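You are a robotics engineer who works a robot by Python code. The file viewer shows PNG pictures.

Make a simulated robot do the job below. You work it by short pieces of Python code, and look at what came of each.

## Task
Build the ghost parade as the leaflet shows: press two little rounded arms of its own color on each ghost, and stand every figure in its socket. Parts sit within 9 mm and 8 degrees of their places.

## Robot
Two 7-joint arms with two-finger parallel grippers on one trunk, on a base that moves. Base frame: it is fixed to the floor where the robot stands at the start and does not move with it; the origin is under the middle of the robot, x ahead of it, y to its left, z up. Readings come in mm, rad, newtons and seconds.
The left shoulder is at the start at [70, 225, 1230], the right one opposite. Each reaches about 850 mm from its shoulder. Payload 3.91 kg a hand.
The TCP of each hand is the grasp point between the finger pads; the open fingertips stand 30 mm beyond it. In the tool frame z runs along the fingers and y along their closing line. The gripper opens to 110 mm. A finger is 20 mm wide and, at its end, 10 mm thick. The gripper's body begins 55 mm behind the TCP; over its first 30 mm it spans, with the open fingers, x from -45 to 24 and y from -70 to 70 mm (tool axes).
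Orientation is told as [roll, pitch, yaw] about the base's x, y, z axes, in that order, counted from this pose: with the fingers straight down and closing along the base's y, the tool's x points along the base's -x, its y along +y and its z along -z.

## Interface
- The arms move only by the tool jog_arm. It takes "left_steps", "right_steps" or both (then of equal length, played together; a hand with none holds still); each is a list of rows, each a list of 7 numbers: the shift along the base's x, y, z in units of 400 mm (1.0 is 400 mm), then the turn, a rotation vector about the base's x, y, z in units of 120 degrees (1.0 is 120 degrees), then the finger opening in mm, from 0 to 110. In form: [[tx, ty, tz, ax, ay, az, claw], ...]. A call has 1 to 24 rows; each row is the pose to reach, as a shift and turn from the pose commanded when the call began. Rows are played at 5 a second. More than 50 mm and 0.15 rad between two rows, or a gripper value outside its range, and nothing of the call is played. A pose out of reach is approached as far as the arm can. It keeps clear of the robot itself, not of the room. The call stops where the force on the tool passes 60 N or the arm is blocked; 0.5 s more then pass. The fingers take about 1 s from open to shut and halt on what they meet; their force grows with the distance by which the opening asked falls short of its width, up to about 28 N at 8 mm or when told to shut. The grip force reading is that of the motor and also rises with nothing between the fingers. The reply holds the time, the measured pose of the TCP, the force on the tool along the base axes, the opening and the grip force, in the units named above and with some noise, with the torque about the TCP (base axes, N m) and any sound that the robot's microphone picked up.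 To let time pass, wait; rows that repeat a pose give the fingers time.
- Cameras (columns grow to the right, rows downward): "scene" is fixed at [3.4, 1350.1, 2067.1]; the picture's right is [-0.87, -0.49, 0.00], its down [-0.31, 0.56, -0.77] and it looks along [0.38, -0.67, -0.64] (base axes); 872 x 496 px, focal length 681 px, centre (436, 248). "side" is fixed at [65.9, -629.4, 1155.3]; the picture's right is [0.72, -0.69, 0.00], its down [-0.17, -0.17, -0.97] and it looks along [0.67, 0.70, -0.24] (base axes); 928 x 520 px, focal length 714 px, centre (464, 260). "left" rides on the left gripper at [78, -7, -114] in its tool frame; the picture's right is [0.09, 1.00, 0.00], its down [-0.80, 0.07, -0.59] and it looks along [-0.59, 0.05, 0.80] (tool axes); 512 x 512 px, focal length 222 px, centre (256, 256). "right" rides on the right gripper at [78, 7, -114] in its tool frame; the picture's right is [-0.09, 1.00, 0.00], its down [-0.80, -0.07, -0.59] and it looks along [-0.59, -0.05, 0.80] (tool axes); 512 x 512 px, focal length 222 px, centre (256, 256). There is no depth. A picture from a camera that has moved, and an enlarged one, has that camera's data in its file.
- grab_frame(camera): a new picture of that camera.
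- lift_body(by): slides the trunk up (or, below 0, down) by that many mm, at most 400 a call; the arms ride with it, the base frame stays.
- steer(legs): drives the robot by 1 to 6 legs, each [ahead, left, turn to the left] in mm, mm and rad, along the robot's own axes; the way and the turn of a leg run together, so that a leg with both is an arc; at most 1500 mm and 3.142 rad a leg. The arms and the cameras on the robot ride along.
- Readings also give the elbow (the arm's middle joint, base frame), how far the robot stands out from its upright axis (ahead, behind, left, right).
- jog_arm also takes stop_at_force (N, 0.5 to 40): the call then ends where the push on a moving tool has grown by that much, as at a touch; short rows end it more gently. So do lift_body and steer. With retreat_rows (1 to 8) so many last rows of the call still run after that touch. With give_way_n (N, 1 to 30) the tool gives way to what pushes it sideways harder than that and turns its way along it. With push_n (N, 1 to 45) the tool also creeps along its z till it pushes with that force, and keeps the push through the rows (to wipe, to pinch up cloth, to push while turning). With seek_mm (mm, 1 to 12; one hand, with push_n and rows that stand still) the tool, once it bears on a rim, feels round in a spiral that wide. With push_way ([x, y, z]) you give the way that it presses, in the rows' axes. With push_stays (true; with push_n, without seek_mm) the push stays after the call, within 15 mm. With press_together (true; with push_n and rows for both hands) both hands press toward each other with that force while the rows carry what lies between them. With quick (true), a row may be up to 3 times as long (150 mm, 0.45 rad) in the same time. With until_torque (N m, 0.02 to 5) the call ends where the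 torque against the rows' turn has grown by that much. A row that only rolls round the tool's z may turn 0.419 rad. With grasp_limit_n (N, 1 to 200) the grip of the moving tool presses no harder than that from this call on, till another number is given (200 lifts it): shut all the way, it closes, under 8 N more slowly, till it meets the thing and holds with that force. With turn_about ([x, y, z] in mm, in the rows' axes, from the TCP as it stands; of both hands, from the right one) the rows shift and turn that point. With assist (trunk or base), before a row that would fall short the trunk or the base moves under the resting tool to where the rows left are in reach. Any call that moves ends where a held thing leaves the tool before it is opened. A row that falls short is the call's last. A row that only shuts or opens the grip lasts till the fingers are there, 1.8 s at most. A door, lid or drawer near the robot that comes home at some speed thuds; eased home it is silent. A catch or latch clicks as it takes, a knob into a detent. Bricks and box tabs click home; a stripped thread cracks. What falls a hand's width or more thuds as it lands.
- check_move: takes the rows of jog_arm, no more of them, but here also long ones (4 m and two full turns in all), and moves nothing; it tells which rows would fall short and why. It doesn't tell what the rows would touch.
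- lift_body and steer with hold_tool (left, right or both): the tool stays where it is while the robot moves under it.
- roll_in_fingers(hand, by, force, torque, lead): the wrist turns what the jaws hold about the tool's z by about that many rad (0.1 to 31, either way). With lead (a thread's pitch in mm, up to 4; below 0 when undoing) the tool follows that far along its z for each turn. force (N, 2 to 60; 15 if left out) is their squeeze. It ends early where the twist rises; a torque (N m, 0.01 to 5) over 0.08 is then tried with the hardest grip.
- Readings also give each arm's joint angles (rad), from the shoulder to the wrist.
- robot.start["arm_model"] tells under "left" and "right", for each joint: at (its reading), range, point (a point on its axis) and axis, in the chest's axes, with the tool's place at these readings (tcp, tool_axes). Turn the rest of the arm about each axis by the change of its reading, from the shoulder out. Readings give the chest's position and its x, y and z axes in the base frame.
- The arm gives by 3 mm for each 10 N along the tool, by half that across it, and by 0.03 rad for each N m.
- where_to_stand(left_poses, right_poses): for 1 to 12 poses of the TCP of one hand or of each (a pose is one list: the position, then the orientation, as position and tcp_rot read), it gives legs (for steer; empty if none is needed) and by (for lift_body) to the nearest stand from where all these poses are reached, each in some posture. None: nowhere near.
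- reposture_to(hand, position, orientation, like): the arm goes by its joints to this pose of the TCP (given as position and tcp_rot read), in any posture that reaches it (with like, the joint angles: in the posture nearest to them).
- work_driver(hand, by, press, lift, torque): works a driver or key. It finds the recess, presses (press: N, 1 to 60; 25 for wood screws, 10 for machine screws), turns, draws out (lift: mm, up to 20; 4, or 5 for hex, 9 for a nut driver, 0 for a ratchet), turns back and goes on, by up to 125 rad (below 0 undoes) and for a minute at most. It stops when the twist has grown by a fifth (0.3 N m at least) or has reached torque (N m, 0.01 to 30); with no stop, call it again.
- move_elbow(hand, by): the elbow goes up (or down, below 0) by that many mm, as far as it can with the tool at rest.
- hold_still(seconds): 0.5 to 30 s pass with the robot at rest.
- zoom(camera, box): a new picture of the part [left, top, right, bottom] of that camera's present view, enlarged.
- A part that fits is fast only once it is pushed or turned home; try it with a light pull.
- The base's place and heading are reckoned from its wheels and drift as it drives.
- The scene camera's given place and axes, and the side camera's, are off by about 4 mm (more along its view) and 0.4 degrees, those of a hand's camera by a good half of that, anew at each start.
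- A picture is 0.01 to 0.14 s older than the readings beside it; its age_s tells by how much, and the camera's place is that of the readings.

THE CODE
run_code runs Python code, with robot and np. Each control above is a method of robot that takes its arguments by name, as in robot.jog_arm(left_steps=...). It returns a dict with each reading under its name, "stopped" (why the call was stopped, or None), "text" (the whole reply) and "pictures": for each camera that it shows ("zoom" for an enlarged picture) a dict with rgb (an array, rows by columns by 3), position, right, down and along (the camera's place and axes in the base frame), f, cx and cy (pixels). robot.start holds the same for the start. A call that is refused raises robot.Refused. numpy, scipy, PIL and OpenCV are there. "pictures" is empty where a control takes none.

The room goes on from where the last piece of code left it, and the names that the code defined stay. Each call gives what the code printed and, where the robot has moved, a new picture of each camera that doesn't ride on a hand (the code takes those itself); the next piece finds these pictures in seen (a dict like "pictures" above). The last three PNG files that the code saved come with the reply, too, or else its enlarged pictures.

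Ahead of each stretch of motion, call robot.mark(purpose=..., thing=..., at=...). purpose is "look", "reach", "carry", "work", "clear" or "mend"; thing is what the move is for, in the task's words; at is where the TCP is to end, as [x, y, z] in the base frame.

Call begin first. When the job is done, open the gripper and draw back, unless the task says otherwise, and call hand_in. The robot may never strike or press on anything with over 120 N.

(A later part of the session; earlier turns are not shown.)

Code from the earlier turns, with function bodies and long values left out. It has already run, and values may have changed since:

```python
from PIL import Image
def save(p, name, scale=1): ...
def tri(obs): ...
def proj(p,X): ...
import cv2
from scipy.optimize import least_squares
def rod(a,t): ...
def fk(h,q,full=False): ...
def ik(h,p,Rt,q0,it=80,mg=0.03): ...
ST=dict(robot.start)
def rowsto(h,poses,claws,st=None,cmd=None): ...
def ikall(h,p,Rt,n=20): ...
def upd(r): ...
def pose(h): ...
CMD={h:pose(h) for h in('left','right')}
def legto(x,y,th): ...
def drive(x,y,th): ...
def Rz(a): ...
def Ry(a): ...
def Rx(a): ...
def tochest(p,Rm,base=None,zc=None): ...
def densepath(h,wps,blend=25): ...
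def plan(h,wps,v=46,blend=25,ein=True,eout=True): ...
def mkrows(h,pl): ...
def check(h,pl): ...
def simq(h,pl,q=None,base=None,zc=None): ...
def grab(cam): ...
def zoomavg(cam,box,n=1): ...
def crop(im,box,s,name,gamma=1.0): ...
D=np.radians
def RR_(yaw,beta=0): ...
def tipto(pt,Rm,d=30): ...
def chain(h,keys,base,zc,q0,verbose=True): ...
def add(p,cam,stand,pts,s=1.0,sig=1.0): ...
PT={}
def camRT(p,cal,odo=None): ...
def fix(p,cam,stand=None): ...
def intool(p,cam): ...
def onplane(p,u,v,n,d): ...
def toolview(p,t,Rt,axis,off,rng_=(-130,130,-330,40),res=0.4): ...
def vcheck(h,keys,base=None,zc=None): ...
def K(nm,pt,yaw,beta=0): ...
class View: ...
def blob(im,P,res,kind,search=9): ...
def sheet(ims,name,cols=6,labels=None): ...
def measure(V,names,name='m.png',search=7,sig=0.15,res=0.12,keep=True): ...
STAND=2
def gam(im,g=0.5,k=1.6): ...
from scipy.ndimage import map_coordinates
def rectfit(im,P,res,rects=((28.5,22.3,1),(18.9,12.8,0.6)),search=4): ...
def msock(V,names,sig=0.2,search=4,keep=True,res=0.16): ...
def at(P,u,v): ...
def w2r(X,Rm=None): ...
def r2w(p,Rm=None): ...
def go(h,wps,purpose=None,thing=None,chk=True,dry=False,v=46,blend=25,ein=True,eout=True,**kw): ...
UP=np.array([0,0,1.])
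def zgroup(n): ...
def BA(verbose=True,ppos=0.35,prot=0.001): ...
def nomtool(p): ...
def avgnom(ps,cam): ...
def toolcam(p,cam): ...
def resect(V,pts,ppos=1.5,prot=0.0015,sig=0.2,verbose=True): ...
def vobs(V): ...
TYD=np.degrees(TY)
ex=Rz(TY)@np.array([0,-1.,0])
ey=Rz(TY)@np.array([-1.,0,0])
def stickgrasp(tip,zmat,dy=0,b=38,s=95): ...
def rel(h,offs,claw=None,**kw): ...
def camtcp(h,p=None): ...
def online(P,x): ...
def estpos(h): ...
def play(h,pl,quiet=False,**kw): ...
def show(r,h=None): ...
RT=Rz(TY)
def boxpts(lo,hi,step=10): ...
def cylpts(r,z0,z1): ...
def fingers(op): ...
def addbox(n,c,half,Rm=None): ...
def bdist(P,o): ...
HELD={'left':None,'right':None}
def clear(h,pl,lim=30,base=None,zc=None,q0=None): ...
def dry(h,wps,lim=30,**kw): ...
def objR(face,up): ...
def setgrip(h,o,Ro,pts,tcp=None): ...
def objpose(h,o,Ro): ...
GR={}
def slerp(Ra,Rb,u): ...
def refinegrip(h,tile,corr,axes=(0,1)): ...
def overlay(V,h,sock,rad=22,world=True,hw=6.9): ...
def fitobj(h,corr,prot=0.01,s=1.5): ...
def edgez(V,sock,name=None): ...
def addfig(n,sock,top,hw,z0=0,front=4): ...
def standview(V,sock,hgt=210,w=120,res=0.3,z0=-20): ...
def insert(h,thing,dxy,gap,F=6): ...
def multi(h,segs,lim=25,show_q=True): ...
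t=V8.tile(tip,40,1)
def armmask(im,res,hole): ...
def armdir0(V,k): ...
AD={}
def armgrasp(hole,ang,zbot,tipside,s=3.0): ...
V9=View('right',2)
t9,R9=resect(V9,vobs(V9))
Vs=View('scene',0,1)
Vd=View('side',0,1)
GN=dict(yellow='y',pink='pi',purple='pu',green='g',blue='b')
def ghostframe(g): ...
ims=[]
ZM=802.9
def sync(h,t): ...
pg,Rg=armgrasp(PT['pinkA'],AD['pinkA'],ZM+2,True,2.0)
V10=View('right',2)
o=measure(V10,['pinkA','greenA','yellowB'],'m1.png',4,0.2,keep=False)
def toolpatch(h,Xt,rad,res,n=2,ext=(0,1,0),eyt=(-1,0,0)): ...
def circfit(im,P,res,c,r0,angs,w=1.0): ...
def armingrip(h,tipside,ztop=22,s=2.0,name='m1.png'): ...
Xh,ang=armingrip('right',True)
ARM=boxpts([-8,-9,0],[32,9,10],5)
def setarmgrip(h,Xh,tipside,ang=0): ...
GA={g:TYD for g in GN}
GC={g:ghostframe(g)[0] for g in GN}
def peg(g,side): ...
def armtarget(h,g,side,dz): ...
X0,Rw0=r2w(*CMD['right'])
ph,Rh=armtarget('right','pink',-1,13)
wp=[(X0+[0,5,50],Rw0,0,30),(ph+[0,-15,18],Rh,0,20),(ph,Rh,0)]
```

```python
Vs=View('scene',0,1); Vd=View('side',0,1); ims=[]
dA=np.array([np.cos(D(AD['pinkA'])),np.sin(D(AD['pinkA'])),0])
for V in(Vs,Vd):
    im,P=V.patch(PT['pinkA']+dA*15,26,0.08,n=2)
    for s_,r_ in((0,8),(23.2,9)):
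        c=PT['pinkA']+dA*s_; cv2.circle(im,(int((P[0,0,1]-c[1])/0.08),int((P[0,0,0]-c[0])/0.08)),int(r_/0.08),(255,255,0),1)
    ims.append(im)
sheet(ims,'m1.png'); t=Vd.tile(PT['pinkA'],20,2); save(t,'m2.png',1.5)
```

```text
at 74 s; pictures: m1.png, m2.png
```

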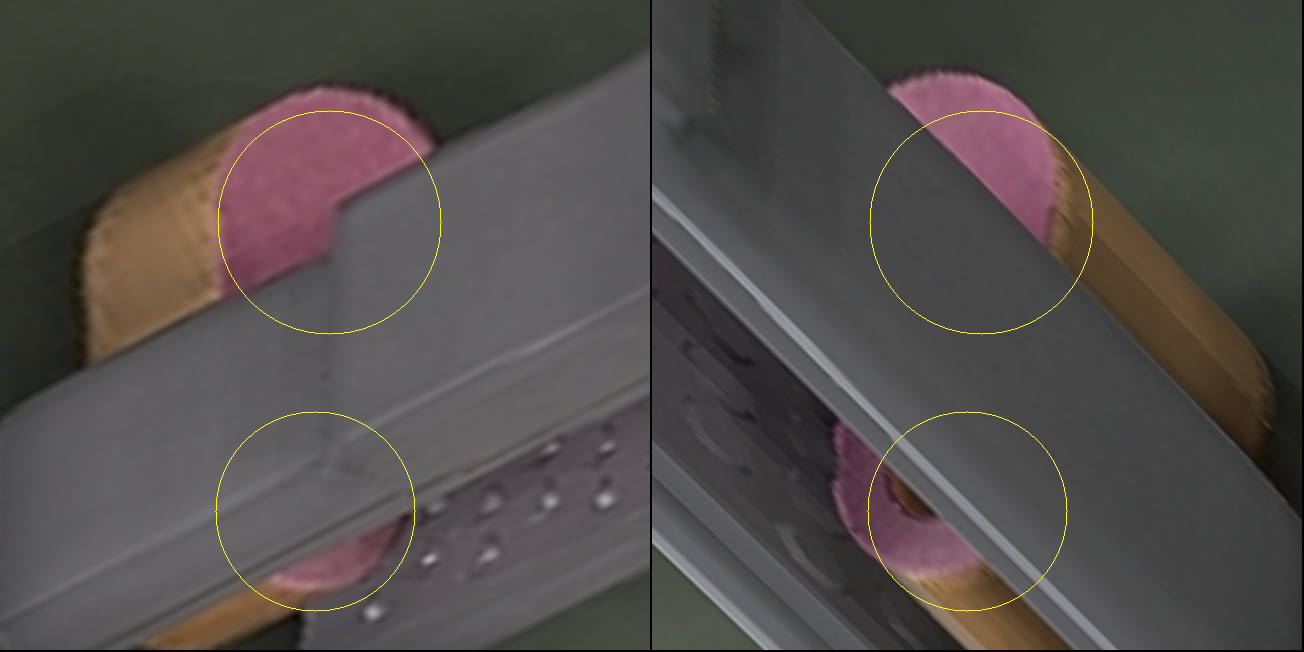

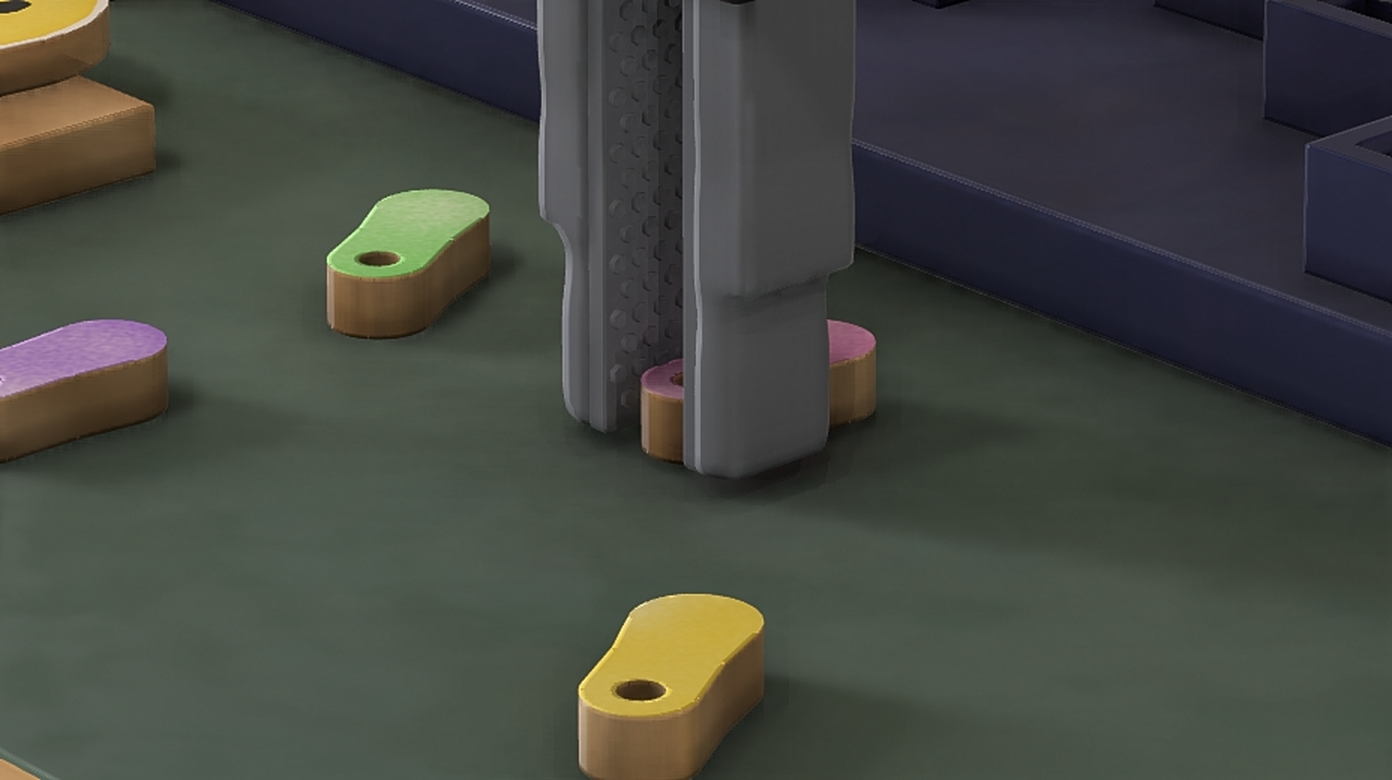

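```python
def armingrip(h,tipside,ztop=21.5,s=1.0,name='m1.png'):
    sg=1 if tipside else -1; res=0.07
    im,P=toolpatch(h,[sg*(12-s),0,ztop],26,res); im0=im.copy()
    def px(X): return np.array([(X[1]-P[0,0,1])/res,(P[0,0,0]-X[0])/res])
    sub=px([-sg*s,0]).astype(int); k=int(9/res)
    Xh,a=blob(im[sub[1]-k:sub[1]+k,sub[0]-k:sub[0]+k].copy(),P[sub[1]-k:sub[1]+k,sub[0]-k:sub[0]+k],res,'hole',3.5)
    a0=-np.pi/2*sg; out=[]
    for c,r0,angs,w in((Xh,3.3,np.linspace(0,6.283,40,endpoint=False),0.5),(Xh,8.05,a0+np.pi+np.linspace(-1.25,1.25,40),0.55),(Xh+[sg*23.2,0,0],9.05,a0+np.linspace(-1.4,1.4,40),0.9)):
        i2=im0.copy(); out.append(circfit(i2,P,res,px(c),r0,angs,w)); m=(i2!=im0).any(2); im[m]=i2[m]
    (Xh,rh),(Xb,rb),(Xt,rt)=out
    Image.fromarray(im).save(name); d=Xt-Xh; Ltot=np.linalg.norm(Xt-Xb)+rb+rt; sc_=Ltot/40.0
    c=toolcam(dict(),h)['position']; z2=c[2]+(ztop-c[2])/sc_; zz=(z2*2+ztop)/3 if abs(z2-ztop)<3 else ztop
    Xc=(Xh+Xb)/2 if np.linalg.norm(Xh-Xb)<0.5 else Xh
    Xn=c+(Xc-c)*(zz-c[2])/(ztop-c[2]); ang=np.degrees(np.arctan2(d[1]*sg,d[0]*sg))
    print('hole',Xh,round(rh,2),'hub',Xb,round(rb,2),'tip',Xt,round(rt,2),'L',round(Ltot,2),'z from size',round(z2,1),'ang',round(ang,1),'->',Xn)
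    return Xn,ang
Xh,ang=armingrip('right',True); setarmgrip('right',Xh,True,ang*0.5)
X0,Rw0=r2w(*CMD['right']); ph,Rh=armtarget('right','pink',-1,13)
wp=[(X0+[0,5,50],Rw0,0,30),(ph+[0,-15,18],Rh,0,20),(ph,Rh,0)]
r=go('right',wp,'carry','pink arm')
V11=View('right',2); save(V11.p,'a.png',2)
o=measure(V11,['pieL','pieR','yeL','yeR','pueL','pueR'],'m2.png',4,0.2,keep=False)
```

```text
hole [-0.15 -0.3  21.5 ] 3.47 hub [-0.02 -0.08 21.5 ] 8.02 tip [23.09  0.16 21.5 ] 9.2 L 40.33 z from size 20.4 ang 1.1 -> [ 0.33 -0.14 20.77]
t=77.2 stopped=
 right: p=[671.2, 245.0, 866.7] rot=[-0.004, 0.003, 1.961] F=[-0.3, 0.0, 0.2] M=[-0.01, -0.02, 0.05] open=15.2 grip=28.1 cmd=[670.96 248.16 866.66]
   q=[1.321, 0.309, -1.766, 1.018, -1.213, -0.068, 1.246] elbow=[676.7, -24.5, 1233.2]
right {'pieL': [0.0, -0.2], 'pieR': [-0.0, -0.2], 'yeL': [-0.2, -0.4], 'yeR': [-0.2, -0.5], 'pueL': [-1.9, -1.8], 'pueR': [-5.8, -2.5]}
at 77 s; pictures: scene, side, m1.png, a.png, m2.png
```

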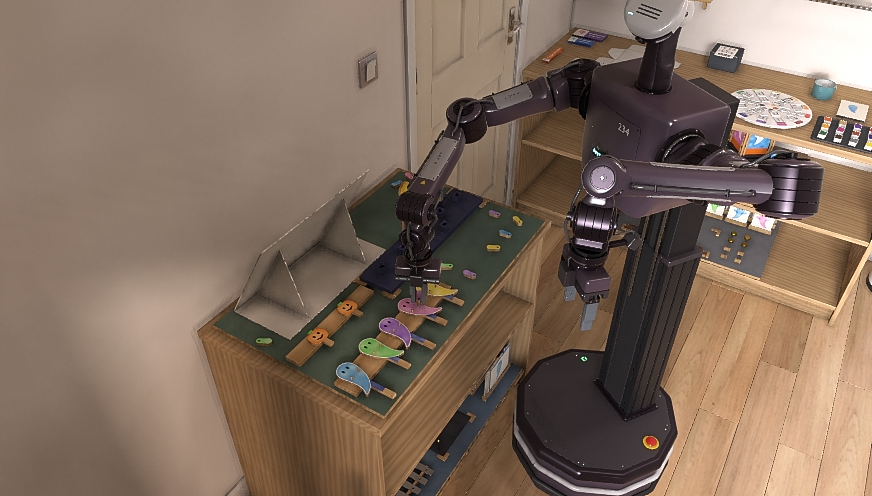

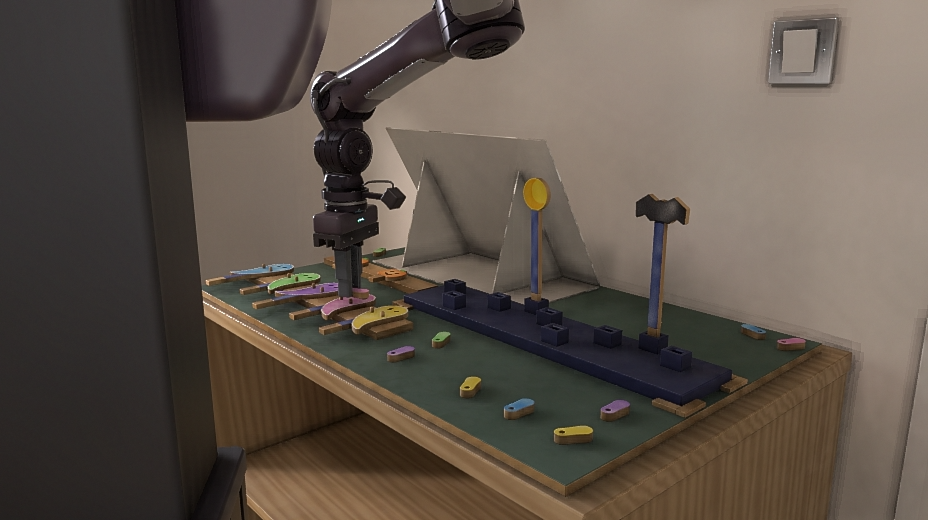

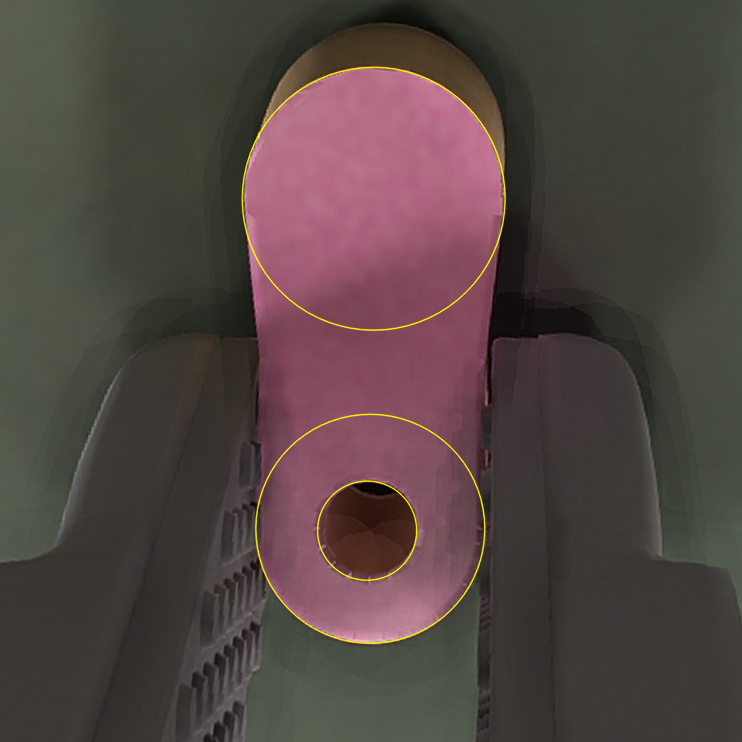

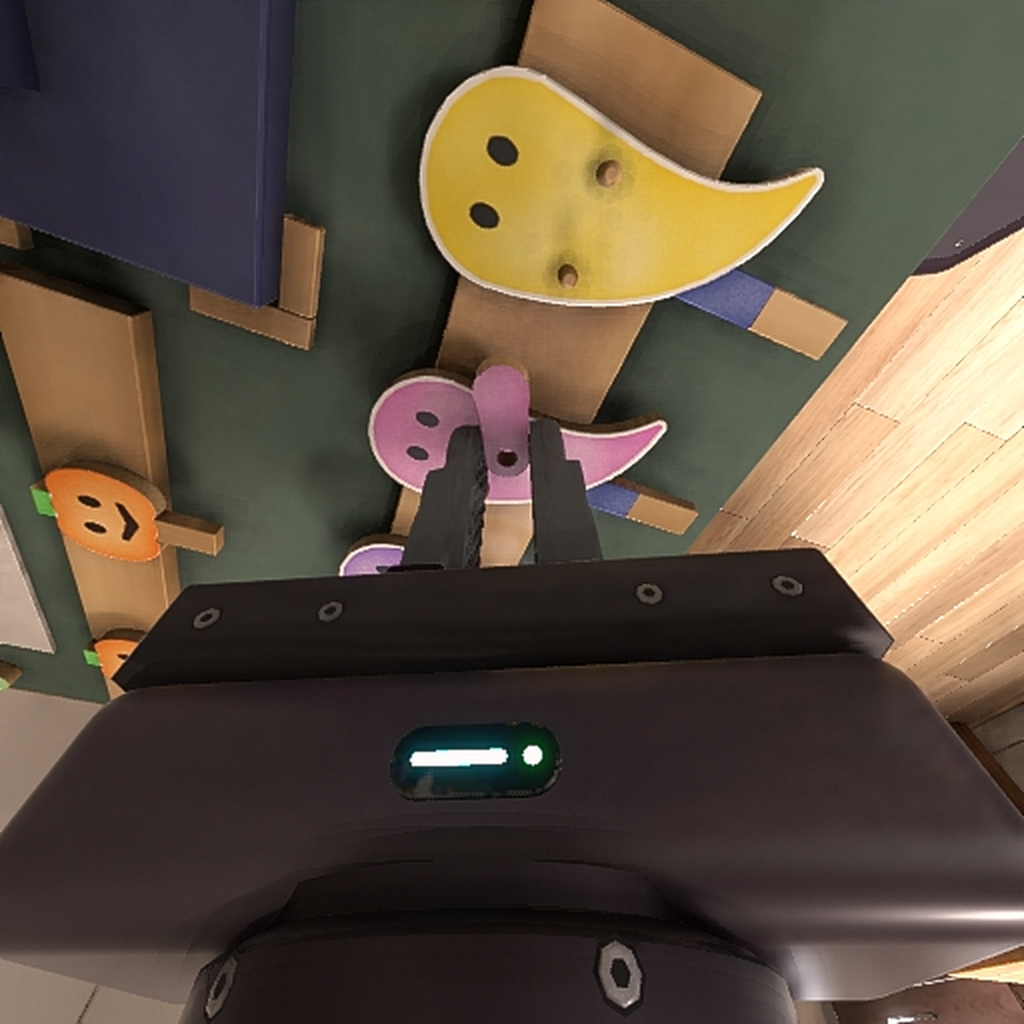

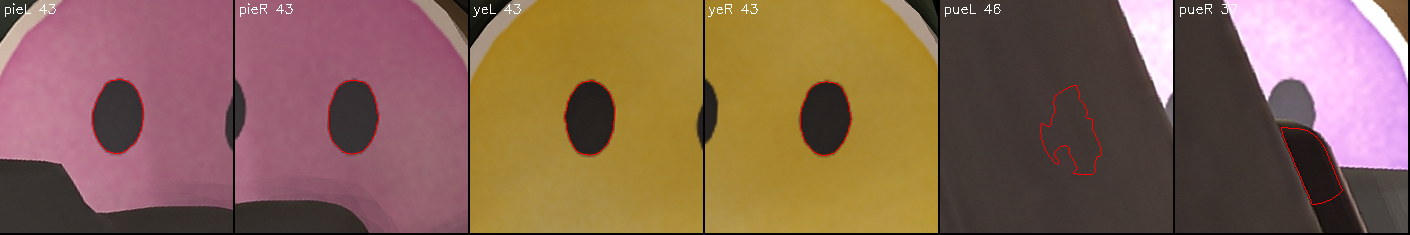

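```python
for k in('pieL','pieR','yeL','yeR'): V11.obs(k,o[k],0.15)
t11,R11=resect(V11,vobs(V11))
ims=[]
for side in(1,-1):
    for dz in(0,6.3):
        X=peg('yellow',side)+[0,0,dz]; im,P=V11.patch(X+[-0.2,-0.45,0],9,0.05); cv2.circle(im,(180,180),60,(255,0,0),1); ims.append(im)
sheet(ims,'m2.png',4)
Xh,ang=armingrip('right',True); setarmgrip('right',Xh,True,ang*0.5)
a,Ra=GR['right']; e=t11+R11@a-peg('pink',-1); dirw=R11@Ra[:,0]
print('hole - peg',e,'arm angle',np.degrees(np.arctan2(dirw[1],dirw[0]))-GA['pink'],'tilt',R11[:,2])
```

```text
resect d [-0.28  0.01  0.59] [-0.    0.03 -0.04] rms 0.23 tcp [667.06 248.79 866.79] cmd [668.15 250.3  866.66] read [668.42 247.15 866.7 ] rot vs cmd [-0.03 -0.26 -0.2 ]
hole [-0.44 -0.02 21.5 ] 3.48 hub [ 0.18 -0.07 21.5 ] 8.14 tip [23.02  0.26 21.5 ] 9.22 L 40.21 z from size 20.8 ang 0.7 -> [-0.18  0.01 21.04]
hole - peg [-1.29 -1.12 12.86] arm angle -64.97522958920374 tilt [ 0. -0. -1.]
at 77 s; pictures: m2.png, m1.png
```

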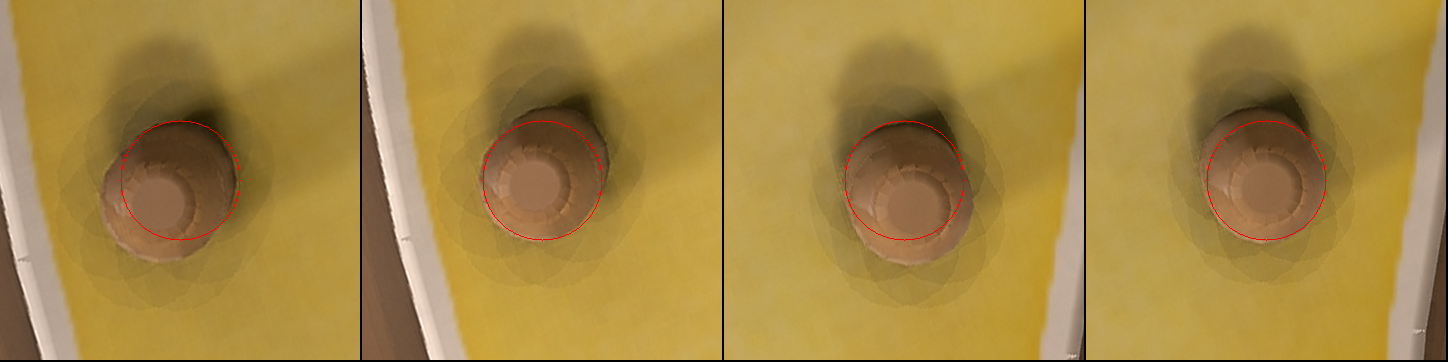

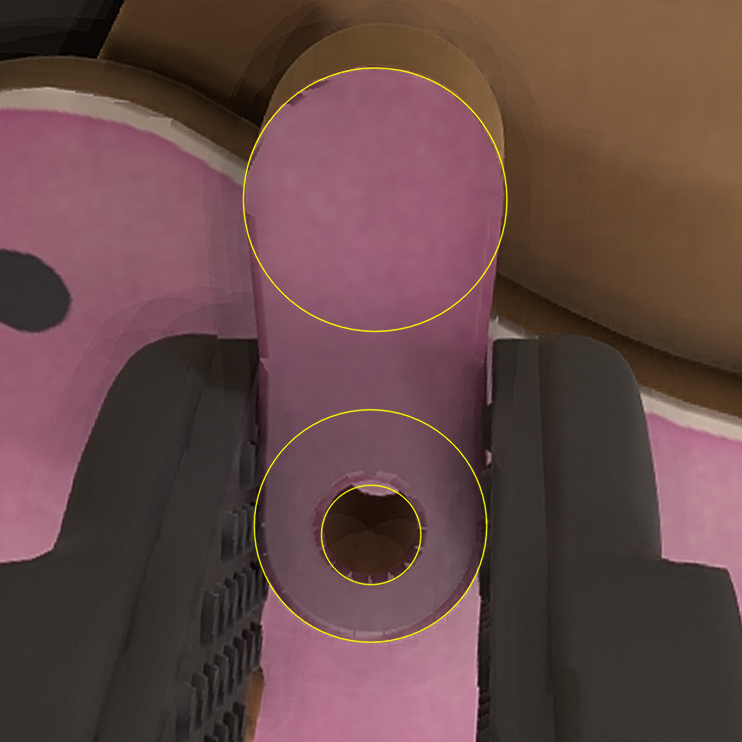

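```python
setarmgrip('right',[0.25,-0.1,20.8],True,0.45)
a,Ra=GR['right']; e=t11+R11@a-peg('pink',-1); print(e)
sync('right',t11)
c0=CMD['right']; zseat=c0[0][2]-e[2]; print('seat z',zseat)
robot.mark(purpose='work',thing='pink arm',at=[float(x) for x in c0[0]-e])
r=rel('right',[[-e[0],-e[1],-z] for z in(1.5,3.5,5.5,7.5,9.5,11,12.5,14,15.5,17)],stop_at_force=6)
print('gap',estpos('right')[2]-zseat)
def armcheck(h,g,name='m1.png'):
    V=View(h,STAND); o=measure(V,[GN[g]+'eL',GN[g]+'eR'],'t.png',4,keep=False)
    im,P=toolpatch(h,[0,0,21],34,0.08); Vd=View('side',0,1); t=Vd.tile(GC[g]+[-29,0,5],30,2)
    sheet([im,cv2.resize(t['rgb'][:,200:720],(850,850),interpolation=cv2.INTER_CUBIC)],name); return V,o
V12,o=armcheck('right','pink')
```

```text
[-1.03 -1.47 13.1 ]
seat z 853.6947959711592
t=80.0 stopped=stopped in row 10 (right hand): the force on the tool changed by as much as was asked; the commanded pose now 
 right: p=[672.8, 249.8, 853.7] rot=[-0.004, 0.003, 1.961] F=[-0.2, 0.6, -0.5] M=[-0.03, -0.05, -0.01] open=15.3 grip=27.9 cmd=[670.88 248.12 853.83]
   q=[1.299, 0.272, -1.777, 0.944, -1.189, -0.059, 1.215] elbow=[669.6, -19.7, 1226.9]
  EXTRA: ['heard: snap']
gap 0.1318431768040682
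right {'pieL': [0.2, 4.7], 'pieR': [0.8, 4.6]}
at 80 s; pictures: scene, side, t.png, m1.png
```

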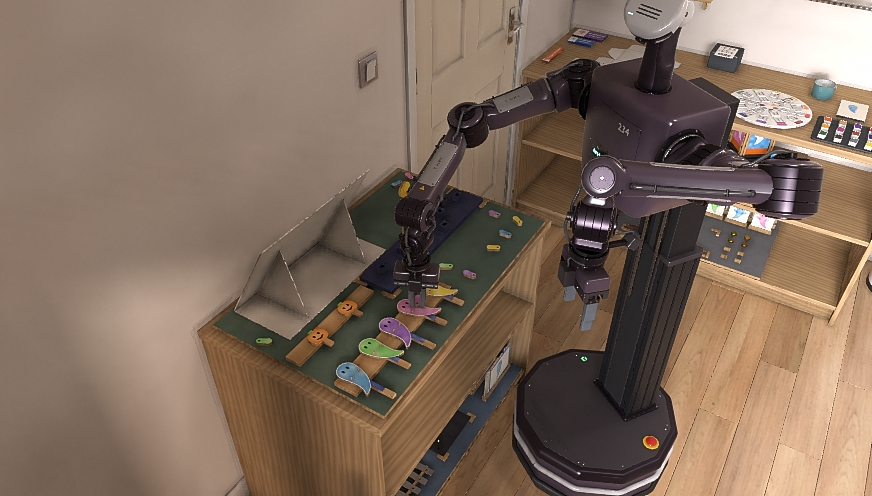

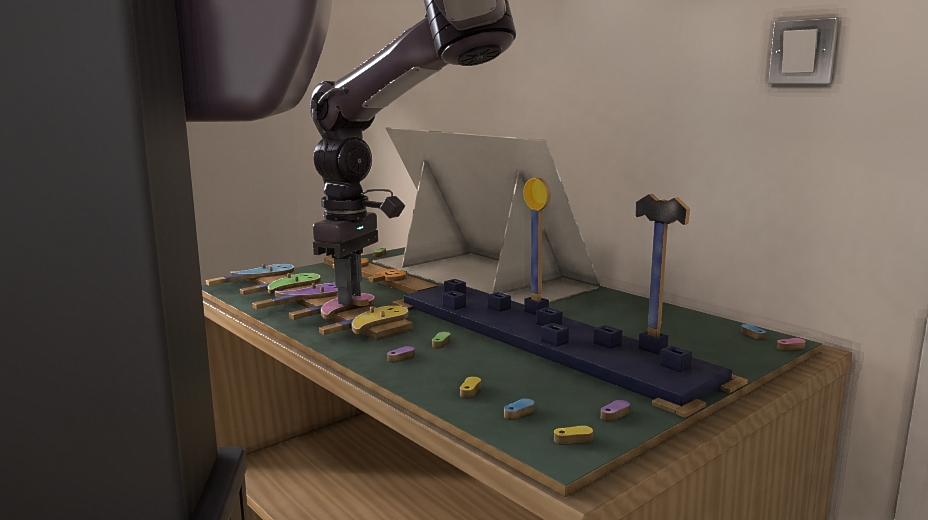

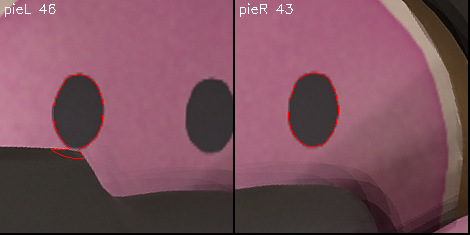

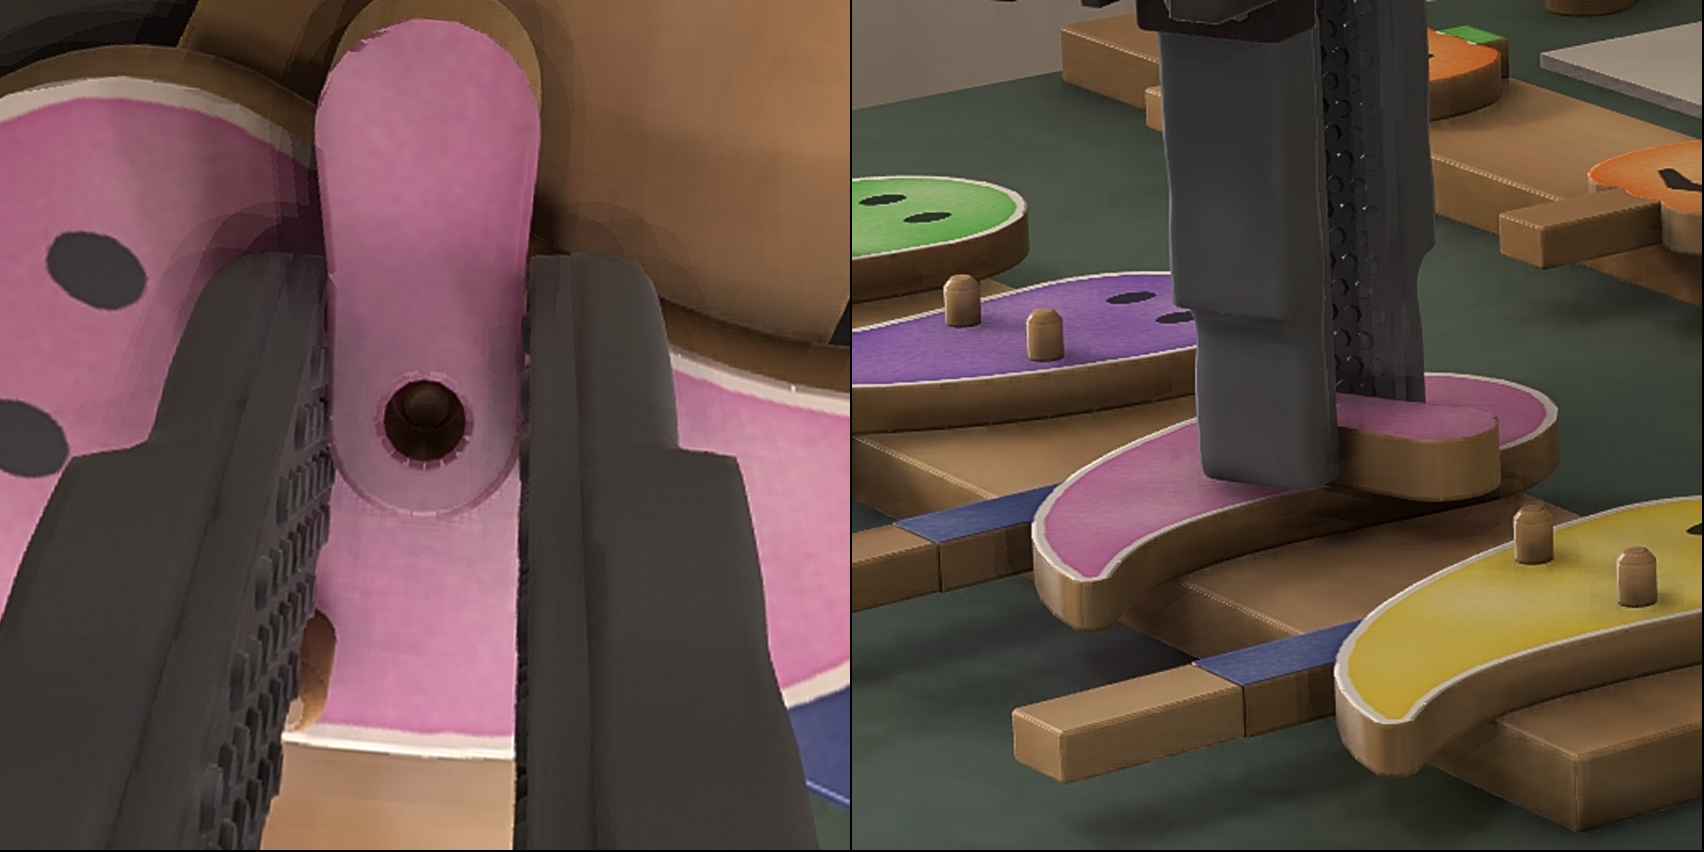

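```python
def eyes3d(g,near=None,name='t.png'):
    Vs=View('scene',0,1); Vd=View('side',0,1); out={}
    oo=[measure(V,[GN[g]+'eL',GN[g]+'eR'],name,7,keep=False) for V in(Vs,Vd)]
    for k in oo[0]:
        if k in oo[1]: out[k]=tri([(V.cal(),*proj(V.cal(),o_[k])) for V,o_ in zip((Vs,Vd),oo)])
    return out
def tenonz(g,Vd=None):
    Vd=Vd or View('side',0,1); return Vd.tile(GC[g]+[-60,0,0],60,2)
ta=tenonz('pink')
CMD['right']=(estpos('right'),CMD['right'][1])
r=rel('right',[[0,0,-2.5],[0,0,-5],[0,0,-5],[0,0,-5]])
r=rel('right',[[0,0,4],[0,0,8]])
tb=tenonz('pink')
def shift(ta,tb,V,X,rad=14):
    q=V.tcal(ta); u,v=proj(q,X).round().astype(int); A=ta['rgb'][v-rad:v+rad,u-2*rad:u+2*rad].astype(np.float32); q2=V.tcal(tb); u2,v2=proj(q2,X).round().astype(int)
    B=tb['rgb'][v2-rad-30:v2+rad+30,u2-2*rad-30:u2+2*rad+30].astype(np.float32); m=cv2.matchTemplate(B,A,cv2.TM_SQDIFF); y,x=np.unravel_index(m.argmin(),m.shape)
    k=(X-q['position'])@q['along']/q['f']; return np.round([(x-30)*k,(30-y)*k],1)
Vd=View('side',0,1)
print('tenon moved (right, up)',shift(ta,tb,Vd,PT['pitR']),'tail',shift(ta,tb,Vd,np.array([612,231,822.])))
sheet([ta['rgb'],tb['rgb']],'m1.png',1)
```

```text
t=80.8 stopped=
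 right: p=[672.8, 249.6, 853.4] rot=[-0.004, 0.003, 1.961] F=[0.8, -1.5, 11.8] M=[-0.05, 0.06, -0.06] open=15.3 grip=28.2 cmd=[672.27 251.15 848.83]
   q=[1.295, 0.267, -1.777, 0.932, -1.187, -0.056, 1.21] elbow=[666.3, -20.0, 1226.1]
t=81.7 stopped=
 right: p=[672.6, 251.0, 856.4] rot=[-0.004, 0.003, 1.961] F=[0.8, -0.4, 0.4] M=[0.01, 0.03, 0.01] open=15.3 grip=27.8 cmd=[672.27 251.15 856.83]
   q=[1.3, 0.278, -1.772, 0.953, -1.196, -0.061, 1.216] elbow=[667.2, -20.6, 1227.9]
tenon moved (right, up) [0.6 1.7] tail [0.6 1.7]
at 82 s; pictures: scene, side, m1.png
```

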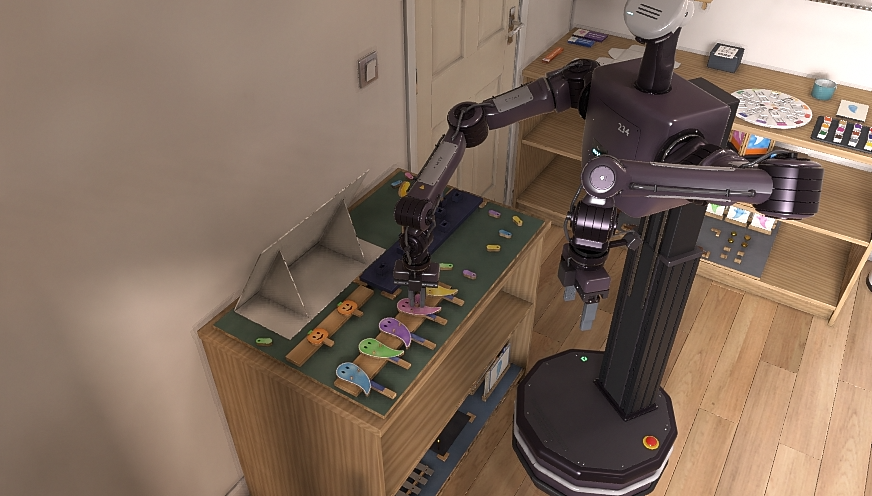

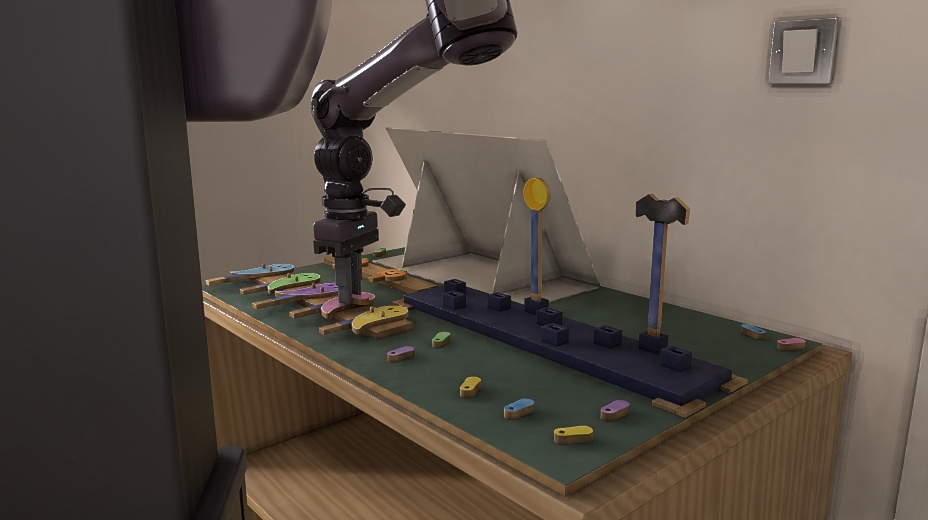

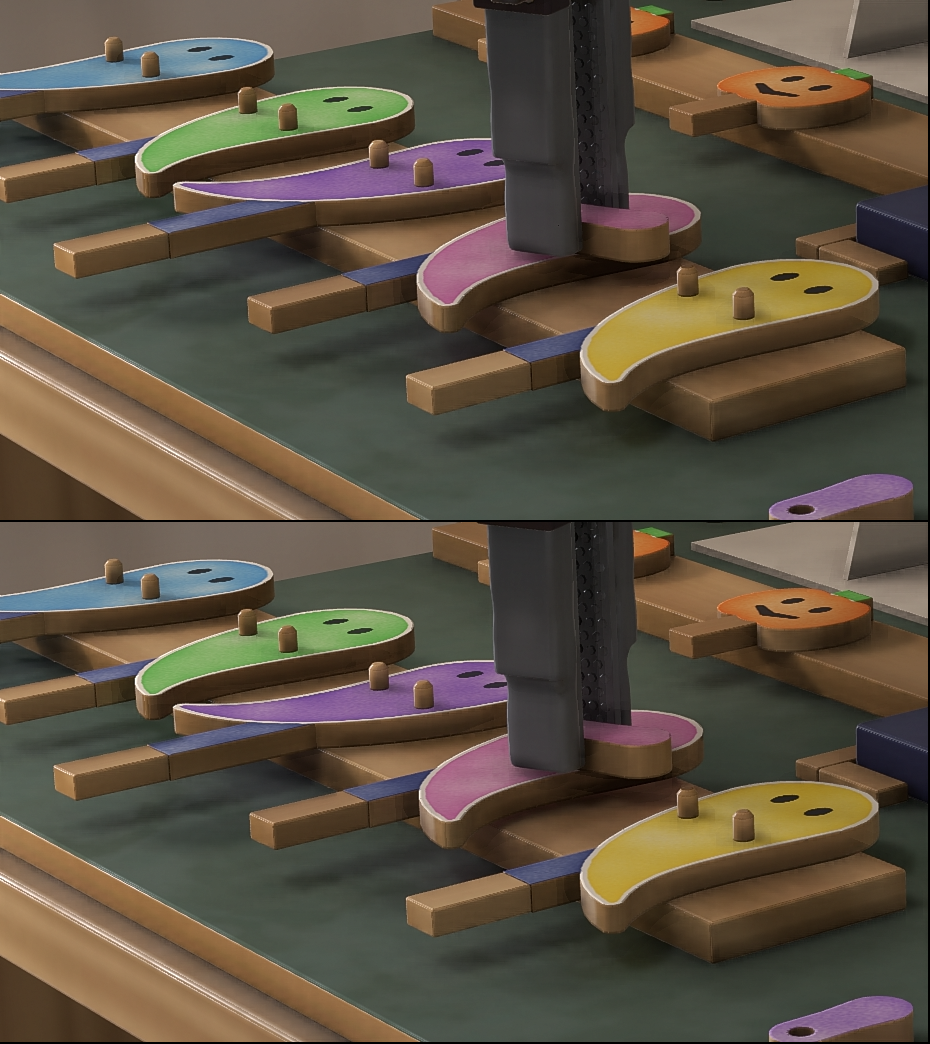

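```python
r=rel('right',[[0,0,-1.5],[0,0,-2.6]],quiet=True); print(ST['right_contact_force'])
X0,Rw0=r2w(*CMD['right'])
robot.mark(purpose='clear',thing='pink arm',at=[float(x) for x in w2r(X0+[0,0,40])])
r=rel('right',[[0,0,0]],28,quiet=True); HELD['right']=None
addbox('doorframe',[1095,-400,1000],[18,50,1000])
pg,Rg=armgrasp(PT['pinkB'],AD['pinkB'],ZM+2,False,1.0)
wp=[(X0+[0,0,45],Rw0,28,25),(np.array([700,-230,900.]),RR_(30),30,70),(np.array([820,-340,900.]),RR_(-5),30,60),(pg+[-30,-12,50],Rg,30,25),(pg+[0,0,18],Rg,30)]
multi('right',[wp],40)
```

```text
[1.2, 0.5, -1.2]
  rows 22 clear: {'fing-lying': (15, 0), 'body-bathead': (20, 18), 'fing-cab': (20, 21)} q_end [ 1.07  1.13 -1.83  0.48 -0.99  0.5   2.53]
  check: every row is in reach
at 83 s; pictures: scene, side
```

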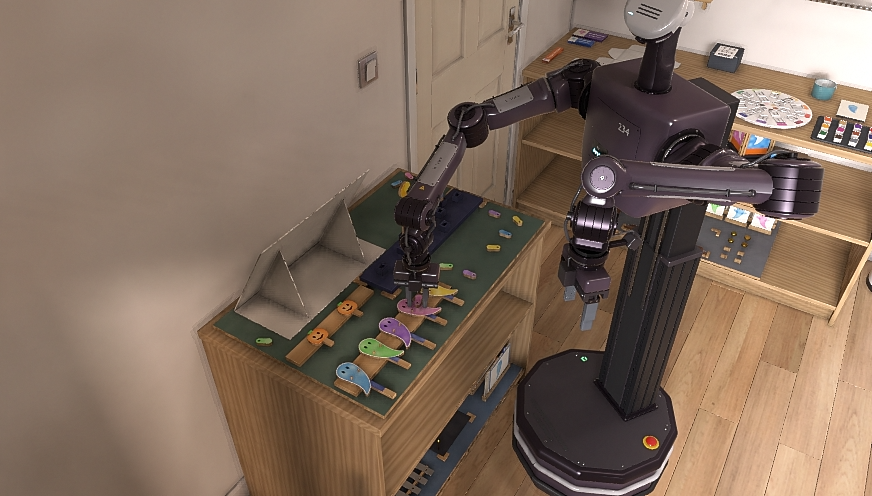

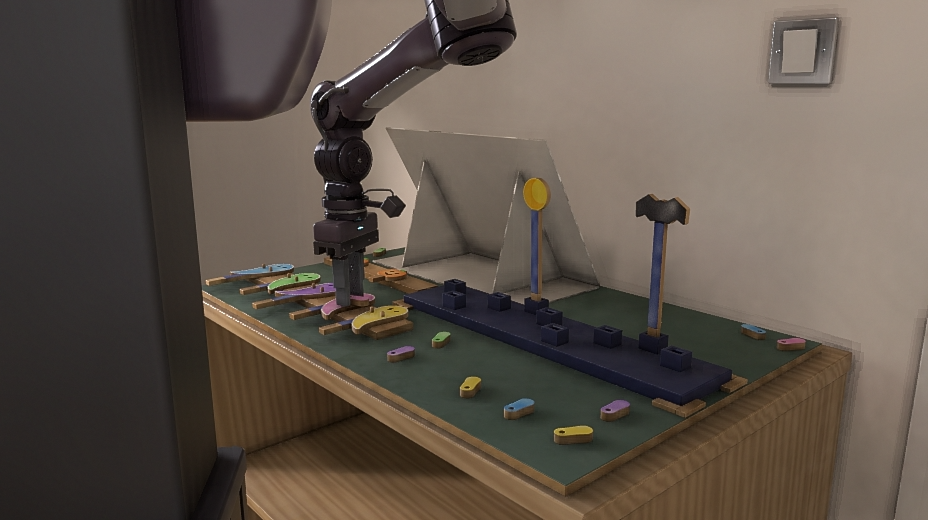

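```python
wp=[(X0+[0,0,45],Rw0,28,25),(np.array([700,-230,900.]),RR_(30),30,70),(np.array([820,-345,900.]),RR_(0),30,60),(pg+[-20,-30,50],RR_(-20),30,25),(pg+[0,0,18],Rg,30)]
multi('right',[wp],45)
r=go('right',wp,'reach','pink arm')
V13=View('right',2); save(V13.p,'a.png',2)
o=measure(V13,['pinkB','blueB'],'m1.png',5,0.2)
t13,R13=resect(V13,vobs(V13))
def ghostnow(g,name='m2.png'):
    """re-measure a lying ghost from the fixed cameras (eyes + tenon)"""
    res={}
    Vs=View('scene',0,1); Vd=View('side',0,1); ims=[]
    for V in(Vs,Vd):
        im,P=V.patch(GC[g]+[-55,0,0],85,0.2,ex,ey,n=2); ims.append(im); res[V.cam]=(V,P)
    sheet(ims,name); return res
gn=ghostnow('pink')
```

```text
rows 22 clear: {'fing-lying': (14, 0), 'fing-cab': (20, 21)} q_end [ 1.05  1.13 -1.8   0.46 -1.01  0.49  2.5 ]
  check: every row is in reach
t=88.7 stopped=
 right: p=[1004.1, -280.9, 852.9] rot=[0.001, 0.001, -0.51] F=[0.2, -0.2, -0.6] M=[0.01, 0.03, 0.01] open=29.2 grip=0.1 cmd=[1004.48 -280.65  852.9 ]
   q=[1.066, 1.159, -1.815, 0.515, -0.988, 0.485, 2.527] elbow=[732.5, -277.6, 1238.4]
right {'pinkB': [-1.5, 0.9], 'blueB': [-1.7, 0.5]}
resect d [ 0.11  1.59 -0.33] [-0.01  0.    0.  ] rms 0.11 tcp [1005.41 -277.01  852.23] cmd [1005.55 -276.04  852.9 ] read [1005.17 -276.29  852.9 ] rot vs cmd [ 0.26 -0.01 -0.02]
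at 89 s; pictures: scene, side, a.png, m1.png, m2.png
```

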